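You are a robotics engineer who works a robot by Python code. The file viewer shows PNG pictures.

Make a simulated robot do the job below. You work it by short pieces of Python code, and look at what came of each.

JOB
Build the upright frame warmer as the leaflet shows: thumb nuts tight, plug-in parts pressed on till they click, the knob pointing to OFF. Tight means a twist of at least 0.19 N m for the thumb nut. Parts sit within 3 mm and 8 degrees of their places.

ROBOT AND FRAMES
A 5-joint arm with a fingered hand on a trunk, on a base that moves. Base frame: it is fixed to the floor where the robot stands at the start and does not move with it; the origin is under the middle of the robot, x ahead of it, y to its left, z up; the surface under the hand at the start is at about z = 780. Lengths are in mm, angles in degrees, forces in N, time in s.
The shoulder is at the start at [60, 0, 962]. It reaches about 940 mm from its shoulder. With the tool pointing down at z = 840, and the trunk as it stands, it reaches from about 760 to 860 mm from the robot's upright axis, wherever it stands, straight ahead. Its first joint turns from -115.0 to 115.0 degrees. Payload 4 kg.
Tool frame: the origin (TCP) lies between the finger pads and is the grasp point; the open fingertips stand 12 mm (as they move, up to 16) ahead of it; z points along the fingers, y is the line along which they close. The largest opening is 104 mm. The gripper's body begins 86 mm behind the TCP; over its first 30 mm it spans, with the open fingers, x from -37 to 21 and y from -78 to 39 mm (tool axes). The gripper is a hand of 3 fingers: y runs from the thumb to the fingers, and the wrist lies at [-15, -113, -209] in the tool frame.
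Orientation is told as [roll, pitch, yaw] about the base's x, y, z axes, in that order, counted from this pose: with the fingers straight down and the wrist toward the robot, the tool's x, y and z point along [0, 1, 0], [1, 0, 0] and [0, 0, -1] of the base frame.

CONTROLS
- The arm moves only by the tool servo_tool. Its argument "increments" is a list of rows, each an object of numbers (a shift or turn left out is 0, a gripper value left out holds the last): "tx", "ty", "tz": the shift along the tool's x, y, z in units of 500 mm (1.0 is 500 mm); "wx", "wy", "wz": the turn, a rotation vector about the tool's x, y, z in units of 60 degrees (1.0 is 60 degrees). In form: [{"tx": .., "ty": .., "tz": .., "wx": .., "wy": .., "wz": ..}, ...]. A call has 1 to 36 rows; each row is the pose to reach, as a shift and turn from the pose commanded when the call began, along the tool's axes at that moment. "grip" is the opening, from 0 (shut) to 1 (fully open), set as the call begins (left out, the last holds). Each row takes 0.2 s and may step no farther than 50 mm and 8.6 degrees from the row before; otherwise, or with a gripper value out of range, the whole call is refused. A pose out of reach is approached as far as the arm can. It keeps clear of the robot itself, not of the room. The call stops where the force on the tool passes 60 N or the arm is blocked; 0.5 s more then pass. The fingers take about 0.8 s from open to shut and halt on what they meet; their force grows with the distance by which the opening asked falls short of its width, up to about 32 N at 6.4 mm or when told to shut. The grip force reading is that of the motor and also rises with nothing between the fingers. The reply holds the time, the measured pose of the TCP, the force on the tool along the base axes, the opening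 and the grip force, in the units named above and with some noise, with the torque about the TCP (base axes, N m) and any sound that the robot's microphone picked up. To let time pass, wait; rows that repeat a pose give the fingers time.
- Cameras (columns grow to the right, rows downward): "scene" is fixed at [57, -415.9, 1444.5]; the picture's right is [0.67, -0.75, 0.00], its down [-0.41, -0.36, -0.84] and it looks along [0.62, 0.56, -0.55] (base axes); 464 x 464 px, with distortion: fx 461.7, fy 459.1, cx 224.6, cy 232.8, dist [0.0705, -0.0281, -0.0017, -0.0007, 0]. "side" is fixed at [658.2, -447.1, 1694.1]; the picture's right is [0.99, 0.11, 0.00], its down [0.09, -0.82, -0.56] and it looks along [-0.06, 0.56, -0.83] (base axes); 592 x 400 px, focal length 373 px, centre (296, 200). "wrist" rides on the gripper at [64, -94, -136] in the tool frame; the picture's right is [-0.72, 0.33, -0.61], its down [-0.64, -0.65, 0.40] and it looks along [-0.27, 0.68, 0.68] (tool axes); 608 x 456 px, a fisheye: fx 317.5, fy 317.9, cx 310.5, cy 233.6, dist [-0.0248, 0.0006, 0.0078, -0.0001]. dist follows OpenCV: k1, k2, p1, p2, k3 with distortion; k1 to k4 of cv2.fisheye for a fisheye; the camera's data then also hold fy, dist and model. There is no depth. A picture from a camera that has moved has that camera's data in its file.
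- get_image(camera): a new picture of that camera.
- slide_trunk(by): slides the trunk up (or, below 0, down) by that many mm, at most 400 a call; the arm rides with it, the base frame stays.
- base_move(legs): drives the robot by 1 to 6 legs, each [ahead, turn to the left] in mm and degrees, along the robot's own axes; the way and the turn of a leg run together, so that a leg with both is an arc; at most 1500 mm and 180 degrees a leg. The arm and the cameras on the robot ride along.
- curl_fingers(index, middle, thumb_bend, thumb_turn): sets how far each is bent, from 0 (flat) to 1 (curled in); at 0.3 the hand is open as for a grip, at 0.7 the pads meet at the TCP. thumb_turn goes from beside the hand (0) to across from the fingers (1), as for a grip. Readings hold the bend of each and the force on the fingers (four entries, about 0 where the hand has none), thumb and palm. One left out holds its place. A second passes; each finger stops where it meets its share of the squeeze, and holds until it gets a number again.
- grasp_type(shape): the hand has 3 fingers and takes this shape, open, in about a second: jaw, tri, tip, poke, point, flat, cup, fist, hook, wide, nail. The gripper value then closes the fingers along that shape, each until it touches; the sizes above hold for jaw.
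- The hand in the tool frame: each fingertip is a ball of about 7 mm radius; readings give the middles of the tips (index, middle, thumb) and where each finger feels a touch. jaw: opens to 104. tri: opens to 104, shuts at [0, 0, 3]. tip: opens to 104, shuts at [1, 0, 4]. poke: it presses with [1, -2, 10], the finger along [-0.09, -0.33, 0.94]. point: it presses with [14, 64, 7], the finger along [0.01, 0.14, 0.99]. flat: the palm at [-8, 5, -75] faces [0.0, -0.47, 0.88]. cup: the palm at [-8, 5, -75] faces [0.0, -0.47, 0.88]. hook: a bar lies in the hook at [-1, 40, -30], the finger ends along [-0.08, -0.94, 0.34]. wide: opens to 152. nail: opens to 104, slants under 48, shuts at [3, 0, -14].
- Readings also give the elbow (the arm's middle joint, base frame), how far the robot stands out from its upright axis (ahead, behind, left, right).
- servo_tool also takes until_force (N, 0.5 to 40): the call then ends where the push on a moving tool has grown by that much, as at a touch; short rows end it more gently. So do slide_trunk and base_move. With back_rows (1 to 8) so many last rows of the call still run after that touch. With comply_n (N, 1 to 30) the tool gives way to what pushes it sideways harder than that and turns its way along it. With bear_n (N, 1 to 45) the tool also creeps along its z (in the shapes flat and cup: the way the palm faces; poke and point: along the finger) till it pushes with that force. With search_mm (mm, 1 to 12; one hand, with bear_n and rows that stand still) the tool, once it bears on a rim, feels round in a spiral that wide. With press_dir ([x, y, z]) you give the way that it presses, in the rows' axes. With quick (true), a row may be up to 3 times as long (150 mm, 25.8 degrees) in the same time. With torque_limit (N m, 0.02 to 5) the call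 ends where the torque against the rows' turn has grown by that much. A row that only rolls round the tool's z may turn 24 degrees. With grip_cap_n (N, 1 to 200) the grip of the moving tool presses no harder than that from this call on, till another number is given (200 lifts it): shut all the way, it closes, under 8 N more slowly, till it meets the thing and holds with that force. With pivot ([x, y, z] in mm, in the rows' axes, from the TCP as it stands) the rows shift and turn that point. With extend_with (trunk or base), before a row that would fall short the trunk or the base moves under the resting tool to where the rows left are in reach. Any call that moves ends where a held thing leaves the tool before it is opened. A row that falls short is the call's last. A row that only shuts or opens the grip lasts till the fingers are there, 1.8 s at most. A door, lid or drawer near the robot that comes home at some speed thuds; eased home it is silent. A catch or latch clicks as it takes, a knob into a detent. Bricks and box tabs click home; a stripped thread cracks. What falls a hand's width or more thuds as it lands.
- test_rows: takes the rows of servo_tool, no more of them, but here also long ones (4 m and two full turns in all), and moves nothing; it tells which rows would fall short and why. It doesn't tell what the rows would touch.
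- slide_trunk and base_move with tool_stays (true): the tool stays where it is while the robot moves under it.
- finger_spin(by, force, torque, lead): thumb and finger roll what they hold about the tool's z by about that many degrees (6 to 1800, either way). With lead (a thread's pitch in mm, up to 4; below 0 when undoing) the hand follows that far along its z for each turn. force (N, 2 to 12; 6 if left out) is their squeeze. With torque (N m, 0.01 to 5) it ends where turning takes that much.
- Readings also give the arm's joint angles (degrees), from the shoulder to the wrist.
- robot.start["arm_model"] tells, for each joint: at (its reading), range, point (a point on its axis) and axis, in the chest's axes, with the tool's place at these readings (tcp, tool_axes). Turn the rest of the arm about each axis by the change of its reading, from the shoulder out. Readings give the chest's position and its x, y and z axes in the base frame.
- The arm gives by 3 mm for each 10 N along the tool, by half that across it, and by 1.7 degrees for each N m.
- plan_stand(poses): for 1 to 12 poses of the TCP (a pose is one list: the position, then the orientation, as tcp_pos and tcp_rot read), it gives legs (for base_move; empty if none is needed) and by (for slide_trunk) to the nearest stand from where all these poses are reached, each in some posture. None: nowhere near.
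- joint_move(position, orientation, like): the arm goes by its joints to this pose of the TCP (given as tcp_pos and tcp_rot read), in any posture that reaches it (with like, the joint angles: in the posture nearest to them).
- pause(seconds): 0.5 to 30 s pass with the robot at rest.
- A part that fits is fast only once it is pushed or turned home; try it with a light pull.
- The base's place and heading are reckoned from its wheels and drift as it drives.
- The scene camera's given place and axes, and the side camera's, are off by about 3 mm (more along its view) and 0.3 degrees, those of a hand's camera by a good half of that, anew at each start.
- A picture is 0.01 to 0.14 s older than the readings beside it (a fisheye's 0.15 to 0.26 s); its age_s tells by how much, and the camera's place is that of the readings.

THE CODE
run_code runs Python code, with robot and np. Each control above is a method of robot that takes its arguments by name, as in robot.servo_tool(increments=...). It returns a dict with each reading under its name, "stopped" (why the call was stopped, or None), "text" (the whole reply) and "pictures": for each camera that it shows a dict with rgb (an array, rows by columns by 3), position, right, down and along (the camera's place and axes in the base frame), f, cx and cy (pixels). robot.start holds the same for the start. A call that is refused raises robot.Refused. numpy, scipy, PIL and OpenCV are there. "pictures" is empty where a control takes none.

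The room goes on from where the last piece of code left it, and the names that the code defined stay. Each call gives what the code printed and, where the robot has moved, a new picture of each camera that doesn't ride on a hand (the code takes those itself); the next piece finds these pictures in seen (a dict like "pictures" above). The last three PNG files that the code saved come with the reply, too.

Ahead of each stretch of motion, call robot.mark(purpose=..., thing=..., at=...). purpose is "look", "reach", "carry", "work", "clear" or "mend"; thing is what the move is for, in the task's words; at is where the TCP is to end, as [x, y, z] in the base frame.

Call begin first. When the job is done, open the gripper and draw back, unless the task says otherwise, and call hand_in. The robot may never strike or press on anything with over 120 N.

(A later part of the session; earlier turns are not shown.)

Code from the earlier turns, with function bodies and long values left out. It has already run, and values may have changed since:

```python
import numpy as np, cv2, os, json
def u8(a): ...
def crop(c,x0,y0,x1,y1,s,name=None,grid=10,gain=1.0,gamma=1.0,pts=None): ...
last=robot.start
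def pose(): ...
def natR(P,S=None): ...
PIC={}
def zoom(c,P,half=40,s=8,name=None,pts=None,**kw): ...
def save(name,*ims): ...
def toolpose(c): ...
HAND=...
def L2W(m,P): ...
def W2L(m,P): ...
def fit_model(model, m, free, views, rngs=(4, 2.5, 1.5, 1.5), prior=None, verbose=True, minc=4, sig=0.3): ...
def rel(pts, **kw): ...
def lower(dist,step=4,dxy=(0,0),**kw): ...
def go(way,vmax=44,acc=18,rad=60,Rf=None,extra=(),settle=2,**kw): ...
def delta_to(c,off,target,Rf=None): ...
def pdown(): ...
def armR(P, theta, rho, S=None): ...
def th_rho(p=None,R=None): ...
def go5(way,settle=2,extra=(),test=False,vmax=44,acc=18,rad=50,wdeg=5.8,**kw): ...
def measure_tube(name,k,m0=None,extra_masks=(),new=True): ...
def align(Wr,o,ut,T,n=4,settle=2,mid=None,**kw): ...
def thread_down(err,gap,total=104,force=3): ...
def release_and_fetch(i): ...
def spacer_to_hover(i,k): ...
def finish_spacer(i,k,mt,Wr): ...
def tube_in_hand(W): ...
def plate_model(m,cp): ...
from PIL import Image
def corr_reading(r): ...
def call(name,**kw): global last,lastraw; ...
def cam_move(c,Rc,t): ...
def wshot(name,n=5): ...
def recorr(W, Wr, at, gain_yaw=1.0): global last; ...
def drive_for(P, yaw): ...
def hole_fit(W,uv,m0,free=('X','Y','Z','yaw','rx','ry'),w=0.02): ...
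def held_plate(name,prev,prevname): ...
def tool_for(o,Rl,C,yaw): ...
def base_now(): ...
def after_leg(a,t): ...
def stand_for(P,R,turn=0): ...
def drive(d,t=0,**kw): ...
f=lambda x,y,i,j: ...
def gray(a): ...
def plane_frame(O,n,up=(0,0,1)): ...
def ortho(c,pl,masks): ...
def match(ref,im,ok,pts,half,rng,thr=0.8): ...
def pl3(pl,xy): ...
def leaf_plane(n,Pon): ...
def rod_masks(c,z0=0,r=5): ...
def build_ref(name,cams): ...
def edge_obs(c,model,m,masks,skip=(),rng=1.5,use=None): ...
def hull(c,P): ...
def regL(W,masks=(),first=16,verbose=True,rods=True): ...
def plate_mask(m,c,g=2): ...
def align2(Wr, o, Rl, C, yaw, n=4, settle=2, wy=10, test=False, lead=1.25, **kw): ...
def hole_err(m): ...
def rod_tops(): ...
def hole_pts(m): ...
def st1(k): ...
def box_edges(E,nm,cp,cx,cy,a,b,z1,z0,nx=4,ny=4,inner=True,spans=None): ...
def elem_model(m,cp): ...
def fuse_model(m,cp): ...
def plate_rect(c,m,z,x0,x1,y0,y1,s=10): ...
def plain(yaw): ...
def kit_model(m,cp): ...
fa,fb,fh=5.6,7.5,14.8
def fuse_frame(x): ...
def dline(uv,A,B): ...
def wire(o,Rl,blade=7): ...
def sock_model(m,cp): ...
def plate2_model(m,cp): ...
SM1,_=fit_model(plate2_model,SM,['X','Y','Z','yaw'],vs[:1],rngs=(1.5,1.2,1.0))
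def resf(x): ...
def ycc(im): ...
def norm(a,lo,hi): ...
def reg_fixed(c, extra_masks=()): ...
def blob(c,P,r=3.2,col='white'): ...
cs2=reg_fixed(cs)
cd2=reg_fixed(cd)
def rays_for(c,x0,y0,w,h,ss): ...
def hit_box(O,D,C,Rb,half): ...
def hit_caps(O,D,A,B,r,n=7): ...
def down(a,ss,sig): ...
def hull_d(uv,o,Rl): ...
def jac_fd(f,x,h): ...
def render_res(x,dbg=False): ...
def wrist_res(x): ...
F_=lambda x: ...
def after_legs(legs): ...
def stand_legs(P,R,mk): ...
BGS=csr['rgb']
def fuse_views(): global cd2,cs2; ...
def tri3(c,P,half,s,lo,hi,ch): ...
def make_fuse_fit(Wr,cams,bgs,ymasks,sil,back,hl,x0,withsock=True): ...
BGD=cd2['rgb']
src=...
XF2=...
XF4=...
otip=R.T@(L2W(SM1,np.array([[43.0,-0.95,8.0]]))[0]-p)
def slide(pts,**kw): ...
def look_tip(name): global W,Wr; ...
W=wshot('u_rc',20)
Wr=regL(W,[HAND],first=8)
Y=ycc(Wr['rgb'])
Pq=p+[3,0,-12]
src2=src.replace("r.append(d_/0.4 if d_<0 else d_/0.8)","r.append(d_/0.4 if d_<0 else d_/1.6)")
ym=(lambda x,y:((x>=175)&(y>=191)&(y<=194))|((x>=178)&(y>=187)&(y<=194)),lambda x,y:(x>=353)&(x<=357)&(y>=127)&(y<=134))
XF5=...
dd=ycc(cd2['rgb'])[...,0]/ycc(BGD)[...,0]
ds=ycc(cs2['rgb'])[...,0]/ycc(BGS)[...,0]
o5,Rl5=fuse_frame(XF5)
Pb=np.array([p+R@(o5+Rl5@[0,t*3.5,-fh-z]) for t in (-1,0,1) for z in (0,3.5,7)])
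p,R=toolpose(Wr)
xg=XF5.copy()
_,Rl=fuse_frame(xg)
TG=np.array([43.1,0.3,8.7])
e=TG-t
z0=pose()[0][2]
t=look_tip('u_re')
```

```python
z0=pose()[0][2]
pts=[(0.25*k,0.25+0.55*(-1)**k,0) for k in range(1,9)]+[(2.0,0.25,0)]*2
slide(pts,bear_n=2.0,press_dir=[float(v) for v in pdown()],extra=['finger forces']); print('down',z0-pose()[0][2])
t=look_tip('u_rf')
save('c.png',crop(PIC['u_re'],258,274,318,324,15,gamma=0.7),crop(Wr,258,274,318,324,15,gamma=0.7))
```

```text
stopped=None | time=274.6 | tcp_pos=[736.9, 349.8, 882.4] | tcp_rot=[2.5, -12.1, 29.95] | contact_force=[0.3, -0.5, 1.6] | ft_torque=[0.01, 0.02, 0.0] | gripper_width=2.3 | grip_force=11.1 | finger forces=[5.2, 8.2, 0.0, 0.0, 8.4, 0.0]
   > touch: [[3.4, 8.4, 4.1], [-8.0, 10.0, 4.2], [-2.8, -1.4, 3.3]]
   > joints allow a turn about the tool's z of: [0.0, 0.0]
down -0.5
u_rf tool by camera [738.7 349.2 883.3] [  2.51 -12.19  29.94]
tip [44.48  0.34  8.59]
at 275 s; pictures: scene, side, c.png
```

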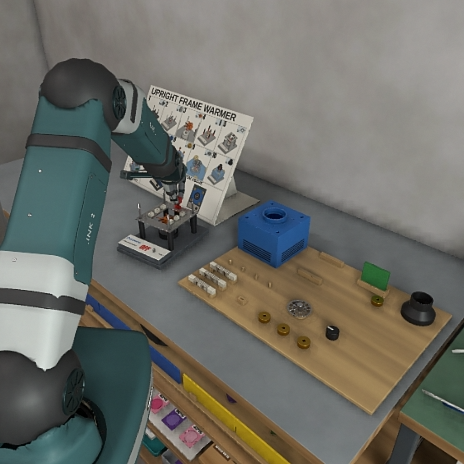

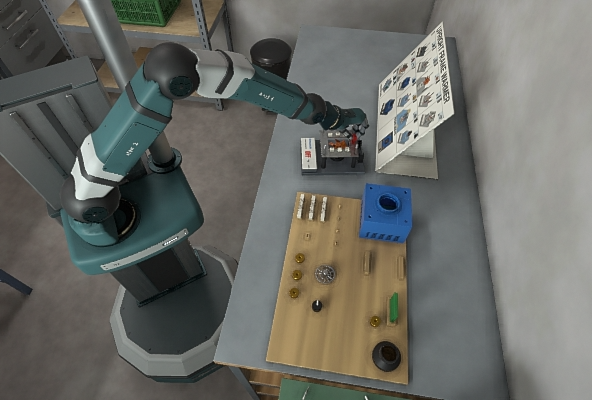

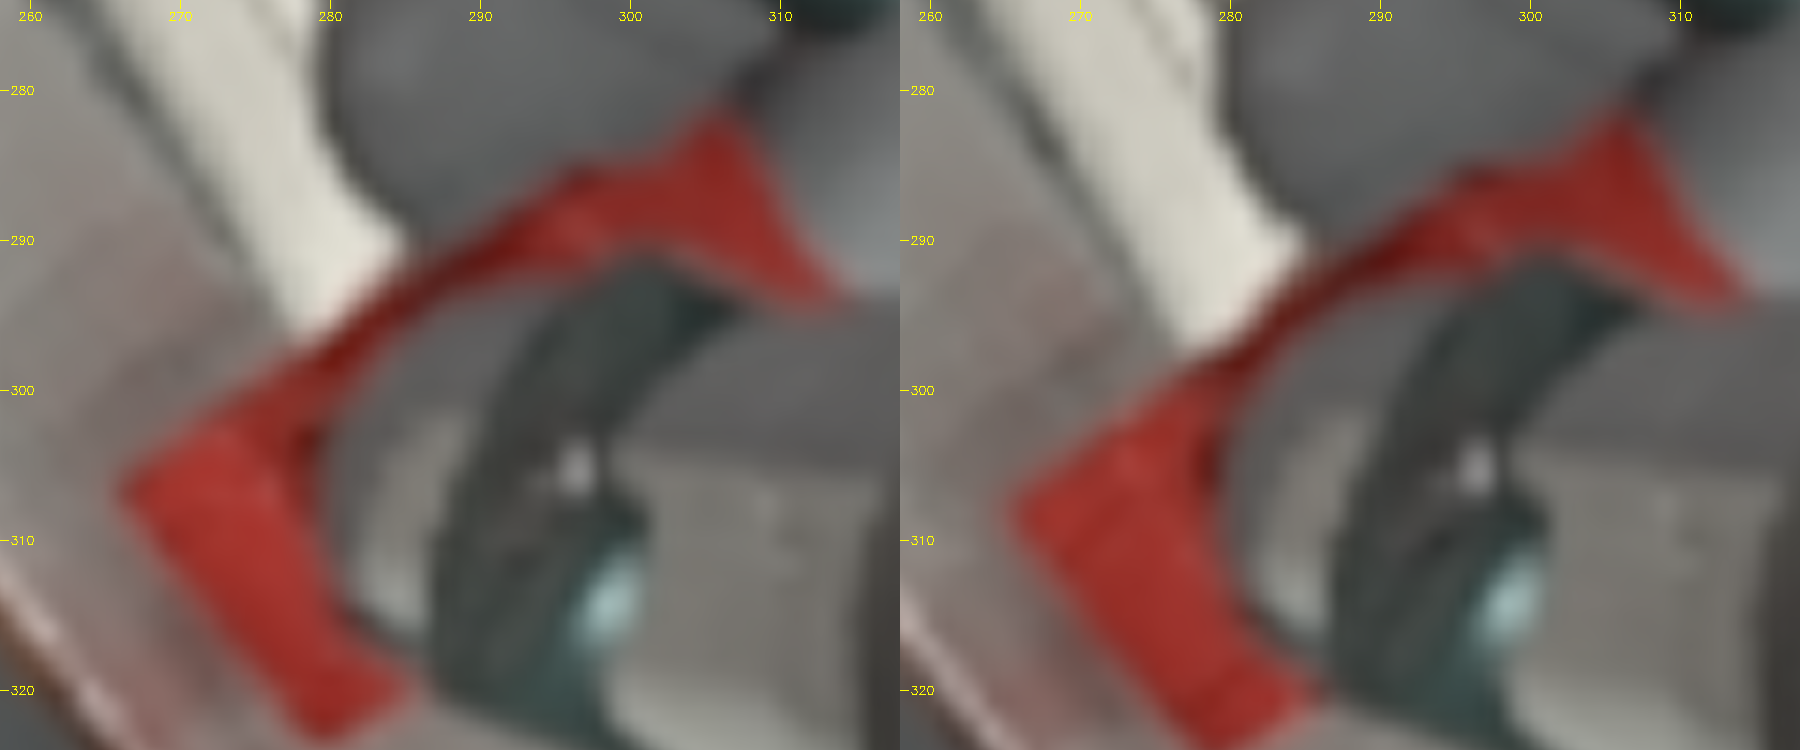

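```python
z0=pose()[0][2]
pts=[(-0.8,0.3,0),(-1.5,0.3,0)]+[(-1.5-0.25*k,0.2+0.5*(-1)**k,0) for k in range(1,10)]+[(-3.75,0.2,0)]*2
slide(pts,bear_n=2.0,press_dir=[float(v) for v in pdown()],extra=['finger forces']); print('down',z0-pose()[0][2])
t=look_tip('u_rg')
m,_=fit_model(sock_model,SM1,['X','Y','yaw'],[dict(cam=Wr,masks=[HAND]+rod_masks(Wr,55,4),use=['w'])],rngs=(1.5,1.2,1.0))
save('c.png',crop(PIC['u_rf'],258,274,318,324,15,gamma=0.7),crop(Wr,258,274,318,324,15,gamma=0.7))
```

```text
stopped=None | time=277.4 | tcp_pos=[733.8, 348.8, 881.1] | tcp_rot=[2.7, -12.1, 30.05] | contact_force=[0.6, -1.0, 3.7] | ft_torque=[-0.02, -0.04, -0.01] | gripper_width=2.3 | grip_force=10.8 | finger forces=[4.7, 8.6, 0.0, 0.1, 7.9, 0.0]
   > touch: [[3.7, 7.7, 4.6], [-7.9, 10.6, 4.2], [-3.0, -0.7, 1.6]]
   > joints allow a turn about the tool's z of: [0.0, 0.0]
down 1.2999999999999545
u_rg tool by camera [733.7 349.  881.5] [  2.55 -12.3   30.02]
tip [41.28 -0.4   7.6 ]
{'X': '697.50±0.08', 'Y': '340.83±0.05', 'yaw': '7.51±0.11'}
  view n 81 med 0.07 adj [0. 0. 0. 0. 0. 0.]
at 277 s; pictures: scene, side, c.png
```

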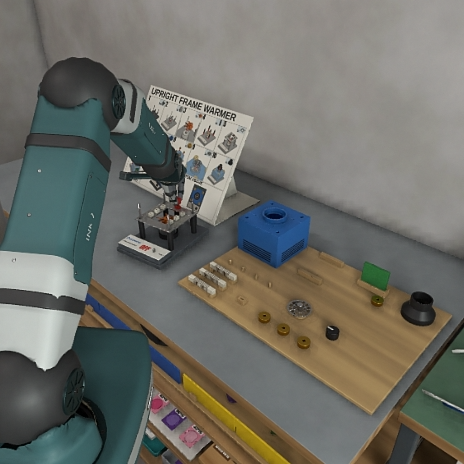

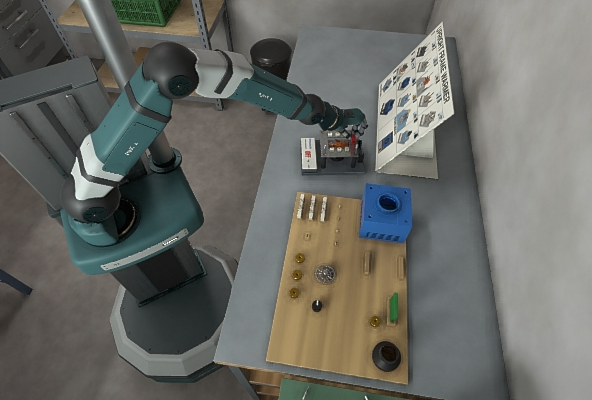

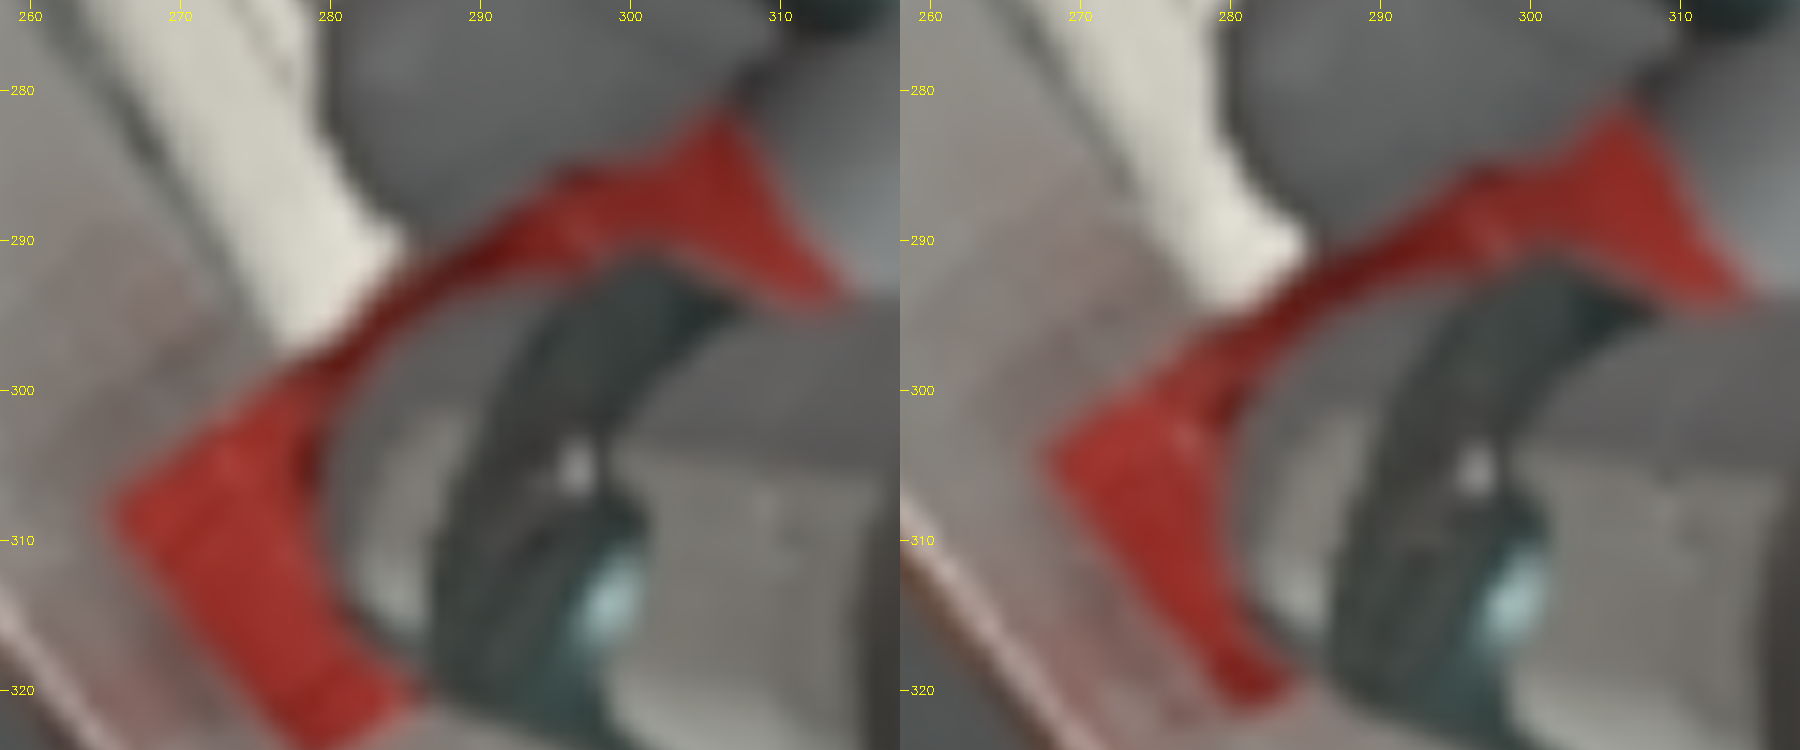

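```python
robot.mark(purpose='work',thing='fuse',at=[734,349,875])
z0=pose()[0][2]
slide([(0.2,0.3,0),(0.3,-0.3,0),(0.2,0.3,0),(0.2,0,0),(0.2,0,0),(0.2,0,0)],bear_n=6.0,press_dir=[float(v) for v in pdown()],extra=['finger forces']); print('down',z0-pose()[0][2])
t=look_tip('u_rh'); fuse_views(); p,R=toolpose(Wr); Pq=p+[3,0,-12]
save('c.png',crop(PIC['u_rg'],258,274,318,324,15,gamma=0.7),crop(Wr,258,274,318,324,15,gamma=0.7))
save('a.png',zoom(cs2,Pq,10,24,gamma=0.8),tri3(cs2,Pq,10,24,20,210,0),zoom(cd2,Pq,10,24,gamma=0.8),tri3(cd2,Pq,10,24,20,160,0))
```

```text
stopped=None | time=278.8 | tcp_pos=[734.4, 349.9, 880.7] | tcp_rot=[2.6, -12.4, 29.95] | contact_force=[0.2, -0.4, 6.0] | ft_torque=[-0.01, -0.08, -0.04] | gripper_width=2.2 | grip_force=11.4 | finger forces=[4.9, 8.8, 0.0, 0.0, 8.9, 0.1]
   > mean force: [0.18, -0.6, 5.67]
   > touch: [[3.8, 7.9, 4.2], [-7.7, 10.3, 4.1], [-4.1, -1.4, 2.9]]
   > joints allow a turn about the tool's z of: [0.0, 0.0]
down 0.39999999999997726
u_rh tool by camera [734.8 348.7 881.9] [  2.55 -12.37  30.04]
tip [41.7   0.37  7.05]
at 279 s; pictures: scene, side, c.png, a.png
```

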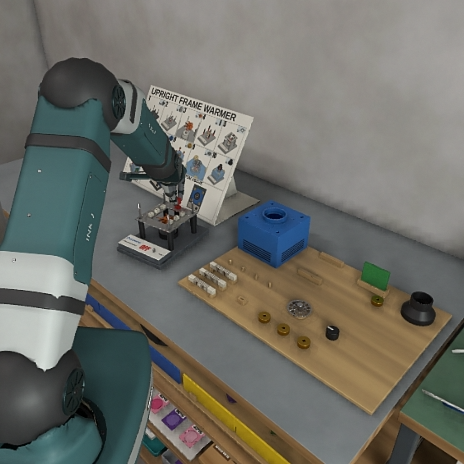

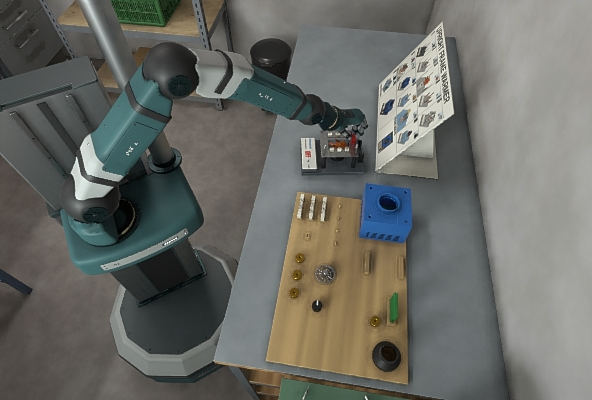

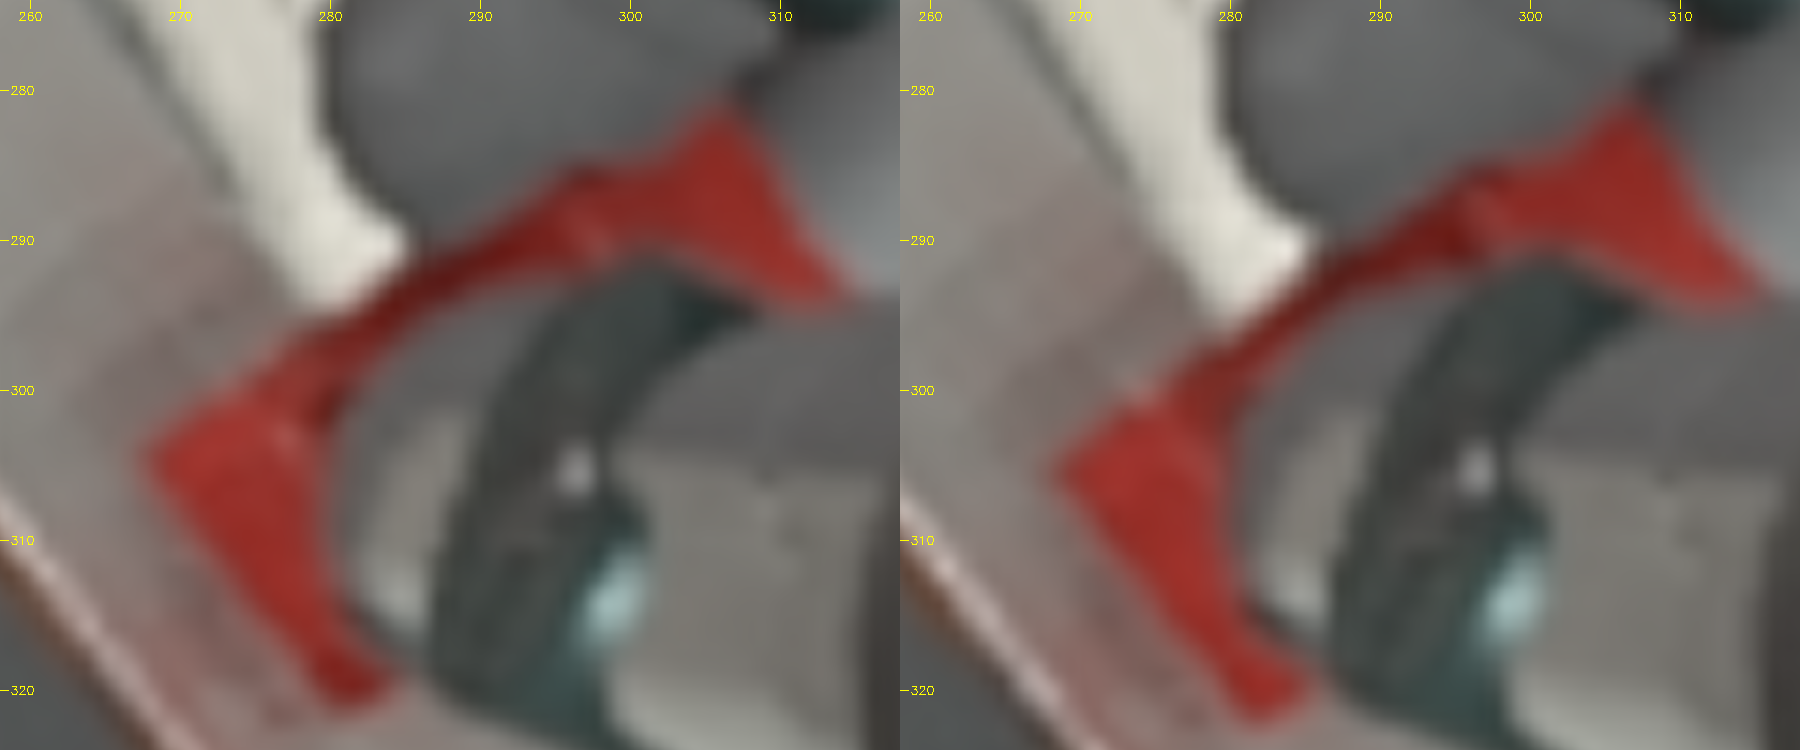

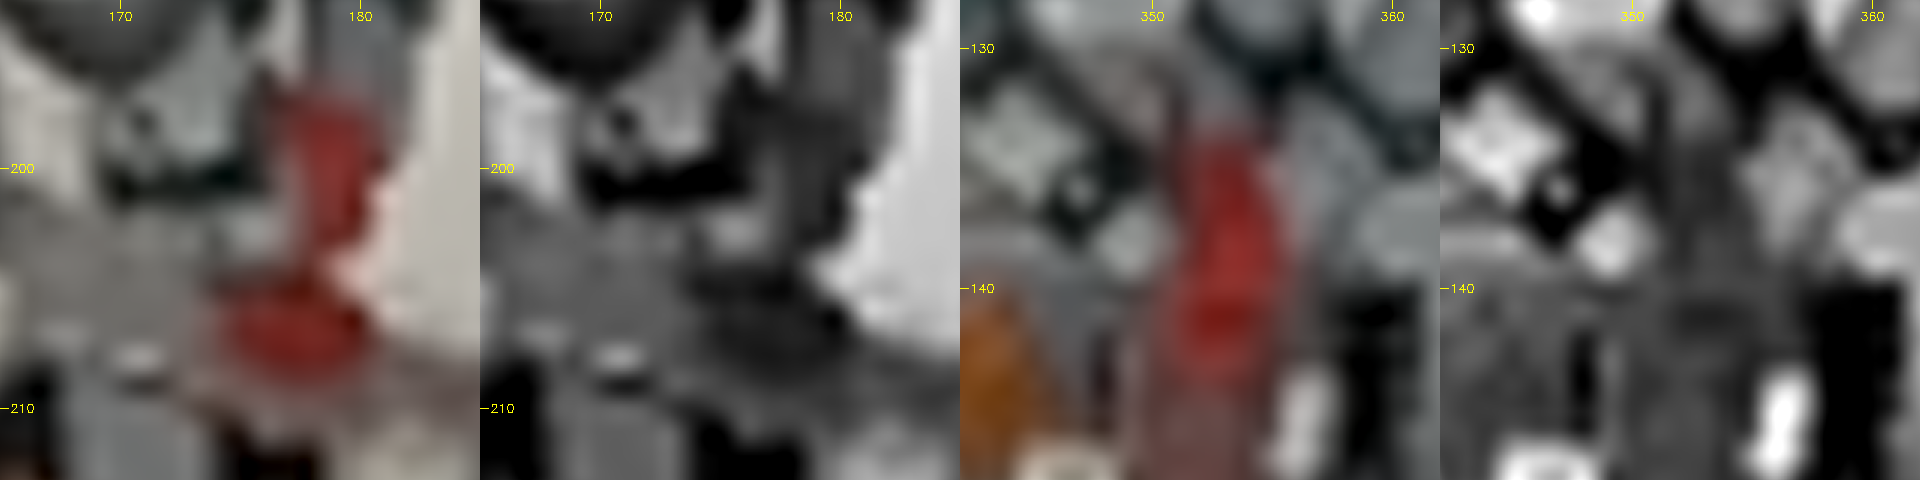

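```python
z0=pose()[0][2]
slide([(0,0.4,0),(0,0.8,0),(0,1.2,0),(0,1.6,0),(0,1.6,0),(0,1.6,0)],bear_n=2.5,press_dir=[float(v) for v in pdown()],extra=['finger forces']); print('down',z0-pose()[0][2])
t=look_tip('u_ri'); fuse_views(); p,R=toolpose(Wr); Pq=p+[3,0,-12]
m,_=fit_model(sock_model,SM1,['X','Y','yaw'],[dict(cam=Wr,masks=[HAND]+rod_masks(Wr,55,4),use=['w'])],rngs=(1.5,1.2,1.0))
save('c.png',crop(PIC['u_rh'],258,274,318,324,15,gamma=0.7),crop(Wr,258,274,318,324,15,gamma=0.7))
save('a.png',zoom(cs2,Pq,10,24,gamma=0.8),tri3(cs2,Pq,10,24,20,210,0),zoom(cd2,Pq,10,24,gamma=0.8),tri3(cd2,Pq,10,24,20,160,0))
```

```text
stopped=None | time=280.2 | tcp_pos=[734.2, 350.1, 881.1] | tcp_rot=[2.7, -12.2, 29.95] | contact_force=[0.6, -1.3, 3.4] | ft_torque=[0.01, 0.0, -0.03] | gripper_width=2.3 | grip_force=10.9 | finger forces=[4.6, 8.8, 0.0, 0.1, 8.6, 0.1]
   > mean force: [1.15, -0.51, 3.38]
   > touch: [[2.5, 7.4, 3.7], [-7.7, 10.1, 4.2], [-3.6, -1.1, 2.0]]
   > joints allow a turn about the tool's z of: [0.0, 0.0]
down -0.39999999999997726
u_ri tool by camera [733.4 351.2 880.1] [  2.6  -12.19  30.  ]
tip [41.55  0.66  7.41]
{'X': '697.63±0.08', 'Y': '341.05±0.05', 'yaw': '7.64±0.11'}
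  view n 81 med 0.07 adj [0. 0. 0. 0. 0. 0.]
at 280 s; pictures: scene, side, c.png, a.png
```

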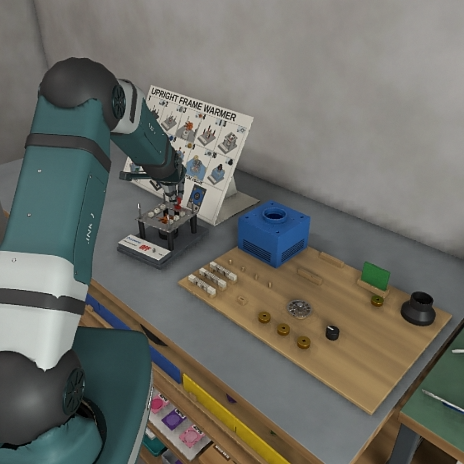

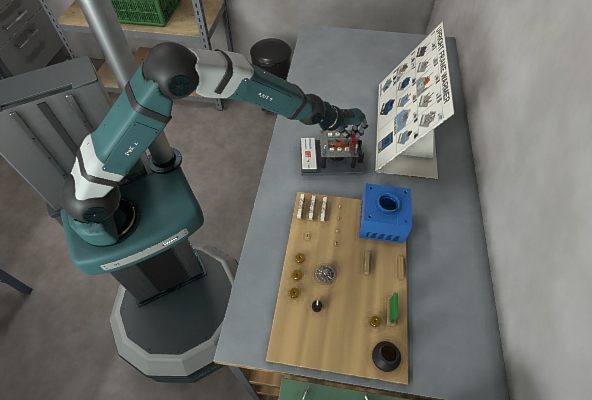

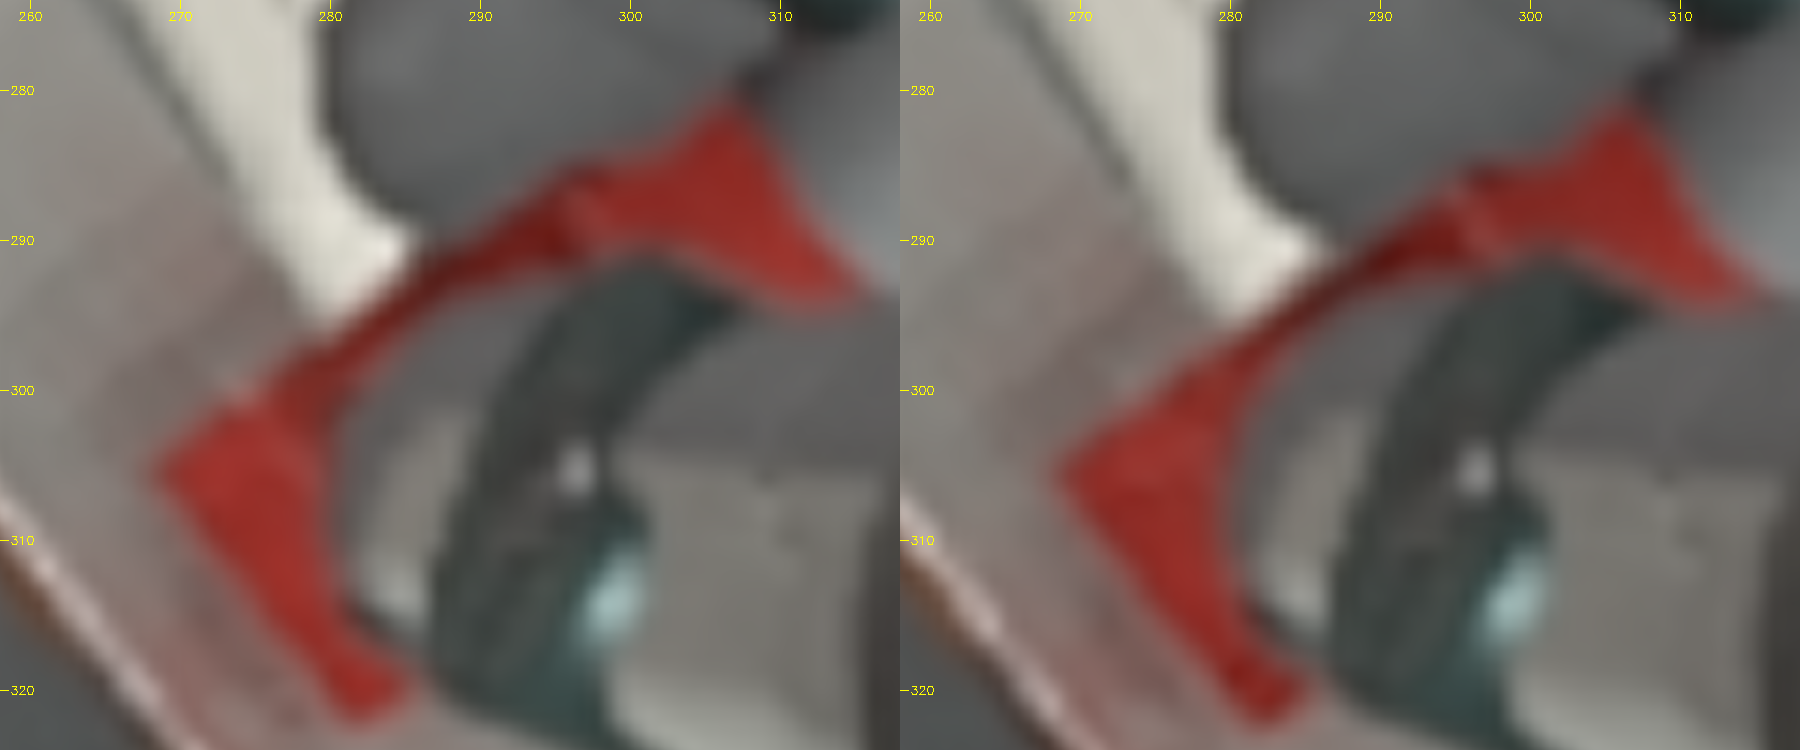

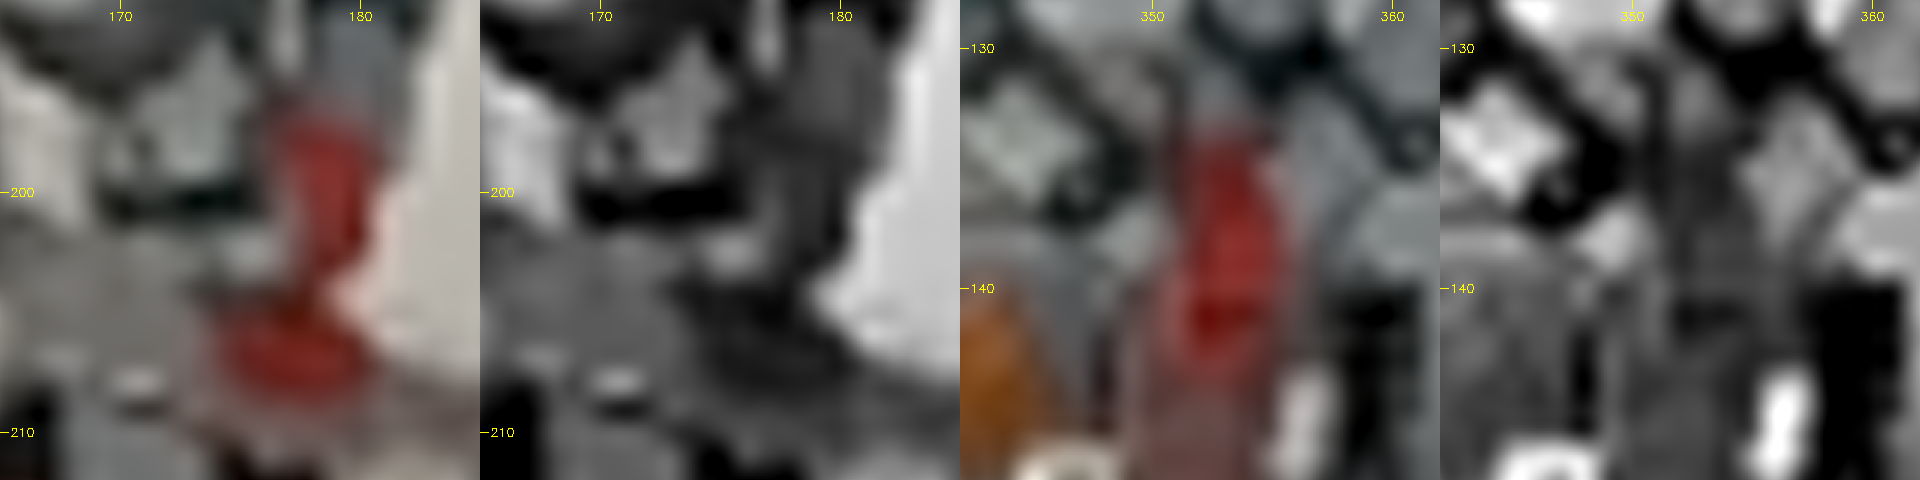

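```python
import inspect
print(last['text'])
t=look_tip('f30')
fuse_views()
p,R=toolpose(Wr)
print(otip, p, R)
Pt=p+R@otip
a=zoom(Wr,p,110,4); b=zoom(cs2,Pt+[0,0,10],30,14); c=zoom(cd2,Pt+[0,0,10],24,18)
save('a.png',a); save('b.png',b,c)
Image.fromarray(u8(Wr['rgb'])).resize((1216,912)).save('c.png')
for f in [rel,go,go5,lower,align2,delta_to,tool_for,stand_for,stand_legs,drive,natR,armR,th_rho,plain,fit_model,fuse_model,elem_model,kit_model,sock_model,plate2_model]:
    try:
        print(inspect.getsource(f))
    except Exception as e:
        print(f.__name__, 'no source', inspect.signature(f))
```

```text
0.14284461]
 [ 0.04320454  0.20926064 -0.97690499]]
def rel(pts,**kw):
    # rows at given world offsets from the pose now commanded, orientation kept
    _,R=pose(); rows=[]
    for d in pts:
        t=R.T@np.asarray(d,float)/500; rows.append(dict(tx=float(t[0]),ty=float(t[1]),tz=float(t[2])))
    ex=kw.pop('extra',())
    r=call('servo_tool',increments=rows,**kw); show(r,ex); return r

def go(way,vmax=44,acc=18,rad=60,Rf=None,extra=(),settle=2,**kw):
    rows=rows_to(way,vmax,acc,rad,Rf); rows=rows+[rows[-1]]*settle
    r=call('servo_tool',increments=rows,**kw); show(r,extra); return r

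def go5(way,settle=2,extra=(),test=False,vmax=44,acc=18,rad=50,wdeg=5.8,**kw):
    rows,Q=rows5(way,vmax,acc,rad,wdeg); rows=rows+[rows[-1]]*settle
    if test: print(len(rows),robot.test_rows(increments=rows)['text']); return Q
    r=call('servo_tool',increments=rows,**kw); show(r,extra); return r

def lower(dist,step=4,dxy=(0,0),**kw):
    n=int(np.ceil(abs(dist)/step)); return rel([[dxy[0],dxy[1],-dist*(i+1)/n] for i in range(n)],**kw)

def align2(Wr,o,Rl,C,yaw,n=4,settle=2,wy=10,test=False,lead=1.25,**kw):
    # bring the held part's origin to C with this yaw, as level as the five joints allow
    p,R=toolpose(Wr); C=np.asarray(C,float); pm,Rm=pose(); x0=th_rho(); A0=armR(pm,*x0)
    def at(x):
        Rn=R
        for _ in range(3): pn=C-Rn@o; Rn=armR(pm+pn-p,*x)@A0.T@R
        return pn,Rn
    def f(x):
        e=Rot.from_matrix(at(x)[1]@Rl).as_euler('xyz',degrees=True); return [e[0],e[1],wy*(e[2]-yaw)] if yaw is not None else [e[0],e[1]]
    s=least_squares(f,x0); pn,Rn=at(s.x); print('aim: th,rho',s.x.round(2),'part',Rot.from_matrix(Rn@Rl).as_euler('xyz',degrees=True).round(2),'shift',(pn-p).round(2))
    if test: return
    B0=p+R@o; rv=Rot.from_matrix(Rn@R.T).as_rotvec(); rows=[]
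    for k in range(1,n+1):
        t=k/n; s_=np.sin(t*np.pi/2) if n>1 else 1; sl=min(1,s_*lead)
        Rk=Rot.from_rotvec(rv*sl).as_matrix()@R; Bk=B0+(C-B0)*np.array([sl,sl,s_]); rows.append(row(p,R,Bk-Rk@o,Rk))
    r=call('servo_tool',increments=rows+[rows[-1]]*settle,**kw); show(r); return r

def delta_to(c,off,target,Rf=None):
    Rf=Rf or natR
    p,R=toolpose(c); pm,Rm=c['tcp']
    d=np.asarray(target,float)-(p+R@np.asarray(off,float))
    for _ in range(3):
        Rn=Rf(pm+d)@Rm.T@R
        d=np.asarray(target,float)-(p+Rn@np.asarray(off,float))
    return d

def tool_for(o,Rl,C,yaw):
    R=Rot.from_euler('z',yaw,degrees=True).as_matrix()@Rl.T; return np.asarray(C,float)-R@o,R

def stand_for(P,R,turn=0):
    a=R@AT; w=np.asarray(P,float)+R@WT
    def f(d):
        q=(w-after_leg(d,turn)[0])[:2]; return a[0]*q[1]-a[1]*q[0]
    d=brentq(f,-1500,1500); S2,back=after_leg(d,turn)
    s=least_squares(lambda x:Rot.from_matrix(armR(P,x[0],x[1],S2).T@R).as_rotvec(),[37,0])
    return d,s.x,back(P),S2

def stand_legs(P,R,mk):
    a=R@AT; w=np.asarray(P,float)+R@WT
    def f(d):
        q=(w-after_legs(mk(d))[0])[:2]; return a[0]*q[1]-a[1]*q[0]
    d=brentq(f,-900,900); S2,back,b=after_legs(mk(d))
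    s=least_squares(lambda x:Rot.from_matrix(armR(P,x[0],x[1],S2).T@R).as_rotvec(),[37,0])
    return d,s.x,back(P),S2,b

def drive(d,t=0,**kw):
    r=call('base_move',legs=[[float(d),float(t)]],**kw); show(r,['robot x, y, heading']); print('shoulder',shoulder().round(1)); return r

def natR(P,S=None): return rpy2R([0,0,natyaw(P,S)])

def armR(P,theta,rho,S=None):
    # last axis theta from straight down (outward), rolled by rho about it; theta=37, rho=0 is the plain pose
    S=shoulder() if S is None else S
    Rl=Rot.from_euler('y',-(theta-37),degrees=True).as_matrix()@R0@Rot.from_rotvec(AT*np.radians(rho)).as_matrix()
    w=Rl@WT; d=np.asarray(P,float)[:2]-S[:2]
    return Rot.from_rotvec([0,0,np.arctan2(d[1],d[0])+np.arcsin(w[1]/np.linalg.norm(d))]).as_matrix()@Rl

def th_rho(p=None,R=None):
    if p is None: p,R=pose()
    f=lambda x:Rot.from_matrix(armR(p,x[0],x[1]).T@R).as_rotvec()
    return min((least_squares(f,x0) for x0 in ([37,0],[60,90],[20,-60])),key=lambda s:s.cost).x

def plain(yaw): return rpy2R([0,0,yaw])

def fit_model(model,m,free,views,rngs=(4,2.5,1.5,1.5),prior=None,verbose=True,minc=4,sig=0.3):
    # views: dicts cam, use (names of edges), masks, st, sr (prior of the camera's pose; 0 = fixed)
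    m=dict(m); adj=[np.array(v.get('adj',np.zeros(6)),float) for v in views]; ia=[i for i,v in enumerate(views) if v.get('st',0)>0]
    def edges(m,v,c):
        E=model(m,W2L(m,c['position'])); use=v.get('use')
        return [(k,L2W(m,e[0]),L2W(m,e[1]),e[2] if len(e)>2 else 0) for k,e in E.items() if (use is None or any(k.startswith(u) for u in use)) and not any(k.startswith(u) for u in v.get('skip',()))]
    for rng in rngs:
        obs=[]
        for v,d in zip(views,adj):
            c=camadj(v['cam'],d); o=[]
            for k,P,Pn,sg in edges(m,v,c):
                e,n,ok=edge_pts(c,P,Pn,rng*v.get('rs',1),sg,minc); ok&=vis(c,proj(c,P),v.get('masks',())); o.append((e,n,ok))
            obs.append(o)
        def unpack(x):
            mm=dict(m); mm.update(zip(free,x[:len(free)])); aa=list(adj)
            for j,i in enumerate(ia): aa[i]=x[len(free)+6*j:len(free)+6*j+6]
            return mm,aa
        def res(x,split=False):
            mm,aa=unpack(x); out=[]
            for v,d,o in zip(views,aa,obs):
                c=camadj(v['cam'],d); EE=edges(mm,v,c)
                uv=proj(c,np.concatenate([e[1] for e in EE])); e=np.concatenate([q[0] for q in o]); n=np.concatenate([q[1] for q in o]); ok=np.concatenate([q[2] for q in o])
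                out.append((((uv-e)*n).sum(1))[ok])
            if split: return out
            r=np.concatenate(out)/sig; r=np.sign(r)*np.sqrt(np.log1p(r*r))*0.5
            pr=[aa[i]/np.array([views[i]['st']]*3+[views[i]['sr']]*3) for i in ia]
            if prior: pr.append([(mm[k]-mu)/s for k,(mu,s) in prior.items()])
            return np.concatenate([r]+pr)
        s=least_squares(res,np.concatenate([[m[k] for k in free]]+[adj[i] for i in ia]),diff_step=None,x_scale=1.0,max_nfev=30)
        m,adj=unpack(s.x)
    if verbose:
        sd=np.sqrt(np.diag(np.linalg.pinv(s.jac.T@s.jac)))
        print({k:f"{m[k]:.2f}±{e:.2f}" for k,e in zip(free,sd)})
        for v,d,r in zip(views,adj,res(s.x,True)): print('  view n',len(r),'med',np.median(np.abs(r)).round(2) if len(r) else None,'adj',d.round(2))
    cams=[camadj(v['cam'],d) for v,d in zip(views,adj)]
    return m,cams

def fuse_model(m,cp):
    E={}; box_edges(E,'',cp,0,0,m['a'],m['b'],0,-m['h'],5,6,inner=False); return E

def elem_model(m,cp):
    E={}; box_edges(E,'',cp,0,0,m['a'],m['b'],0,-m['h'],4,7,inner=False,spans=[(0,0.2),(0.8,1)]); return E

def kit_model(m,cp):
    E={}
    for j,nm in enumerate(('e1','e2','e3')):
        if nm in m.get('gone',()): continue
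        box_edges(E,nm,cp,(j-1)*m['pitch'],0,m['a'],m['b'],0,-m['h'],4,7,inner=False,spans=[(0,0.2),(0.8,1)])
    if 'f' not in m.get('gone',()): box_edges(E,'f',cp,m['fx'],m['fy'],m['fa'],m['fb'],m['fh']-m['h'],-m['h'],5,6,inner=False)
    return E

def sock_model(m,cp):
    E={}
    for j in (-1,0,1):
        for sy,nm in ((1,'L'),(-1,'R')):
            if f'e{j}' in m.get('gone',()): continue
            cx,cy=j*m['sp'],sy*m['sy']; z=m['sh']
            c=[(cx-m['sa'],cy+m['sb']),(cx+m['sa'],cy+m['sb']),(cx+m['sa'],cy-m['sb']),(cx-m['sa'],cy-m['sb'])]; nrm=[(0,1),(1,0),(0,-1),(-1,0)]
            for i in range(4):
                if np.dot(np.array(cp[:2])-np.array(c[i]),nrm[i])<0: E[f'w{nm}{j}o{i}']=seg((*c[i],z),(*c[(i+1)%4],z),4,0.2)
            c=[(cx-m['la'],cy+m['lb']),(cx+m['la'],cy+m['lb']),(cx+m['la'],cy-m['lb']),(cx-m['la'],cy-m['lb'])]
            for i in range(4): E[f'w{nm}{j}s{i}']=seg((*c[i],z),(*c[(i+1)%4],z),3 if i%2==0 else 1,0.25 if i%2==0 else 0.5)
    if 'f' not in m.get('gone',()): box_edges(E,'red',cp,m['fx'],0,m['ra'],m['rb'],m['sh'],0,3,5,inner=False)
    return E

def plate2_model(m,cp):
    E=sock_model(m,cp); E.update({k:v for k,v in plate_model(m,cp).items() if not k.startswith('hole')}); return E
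at 280 s; pictures: a.png, b.png, c.png
```

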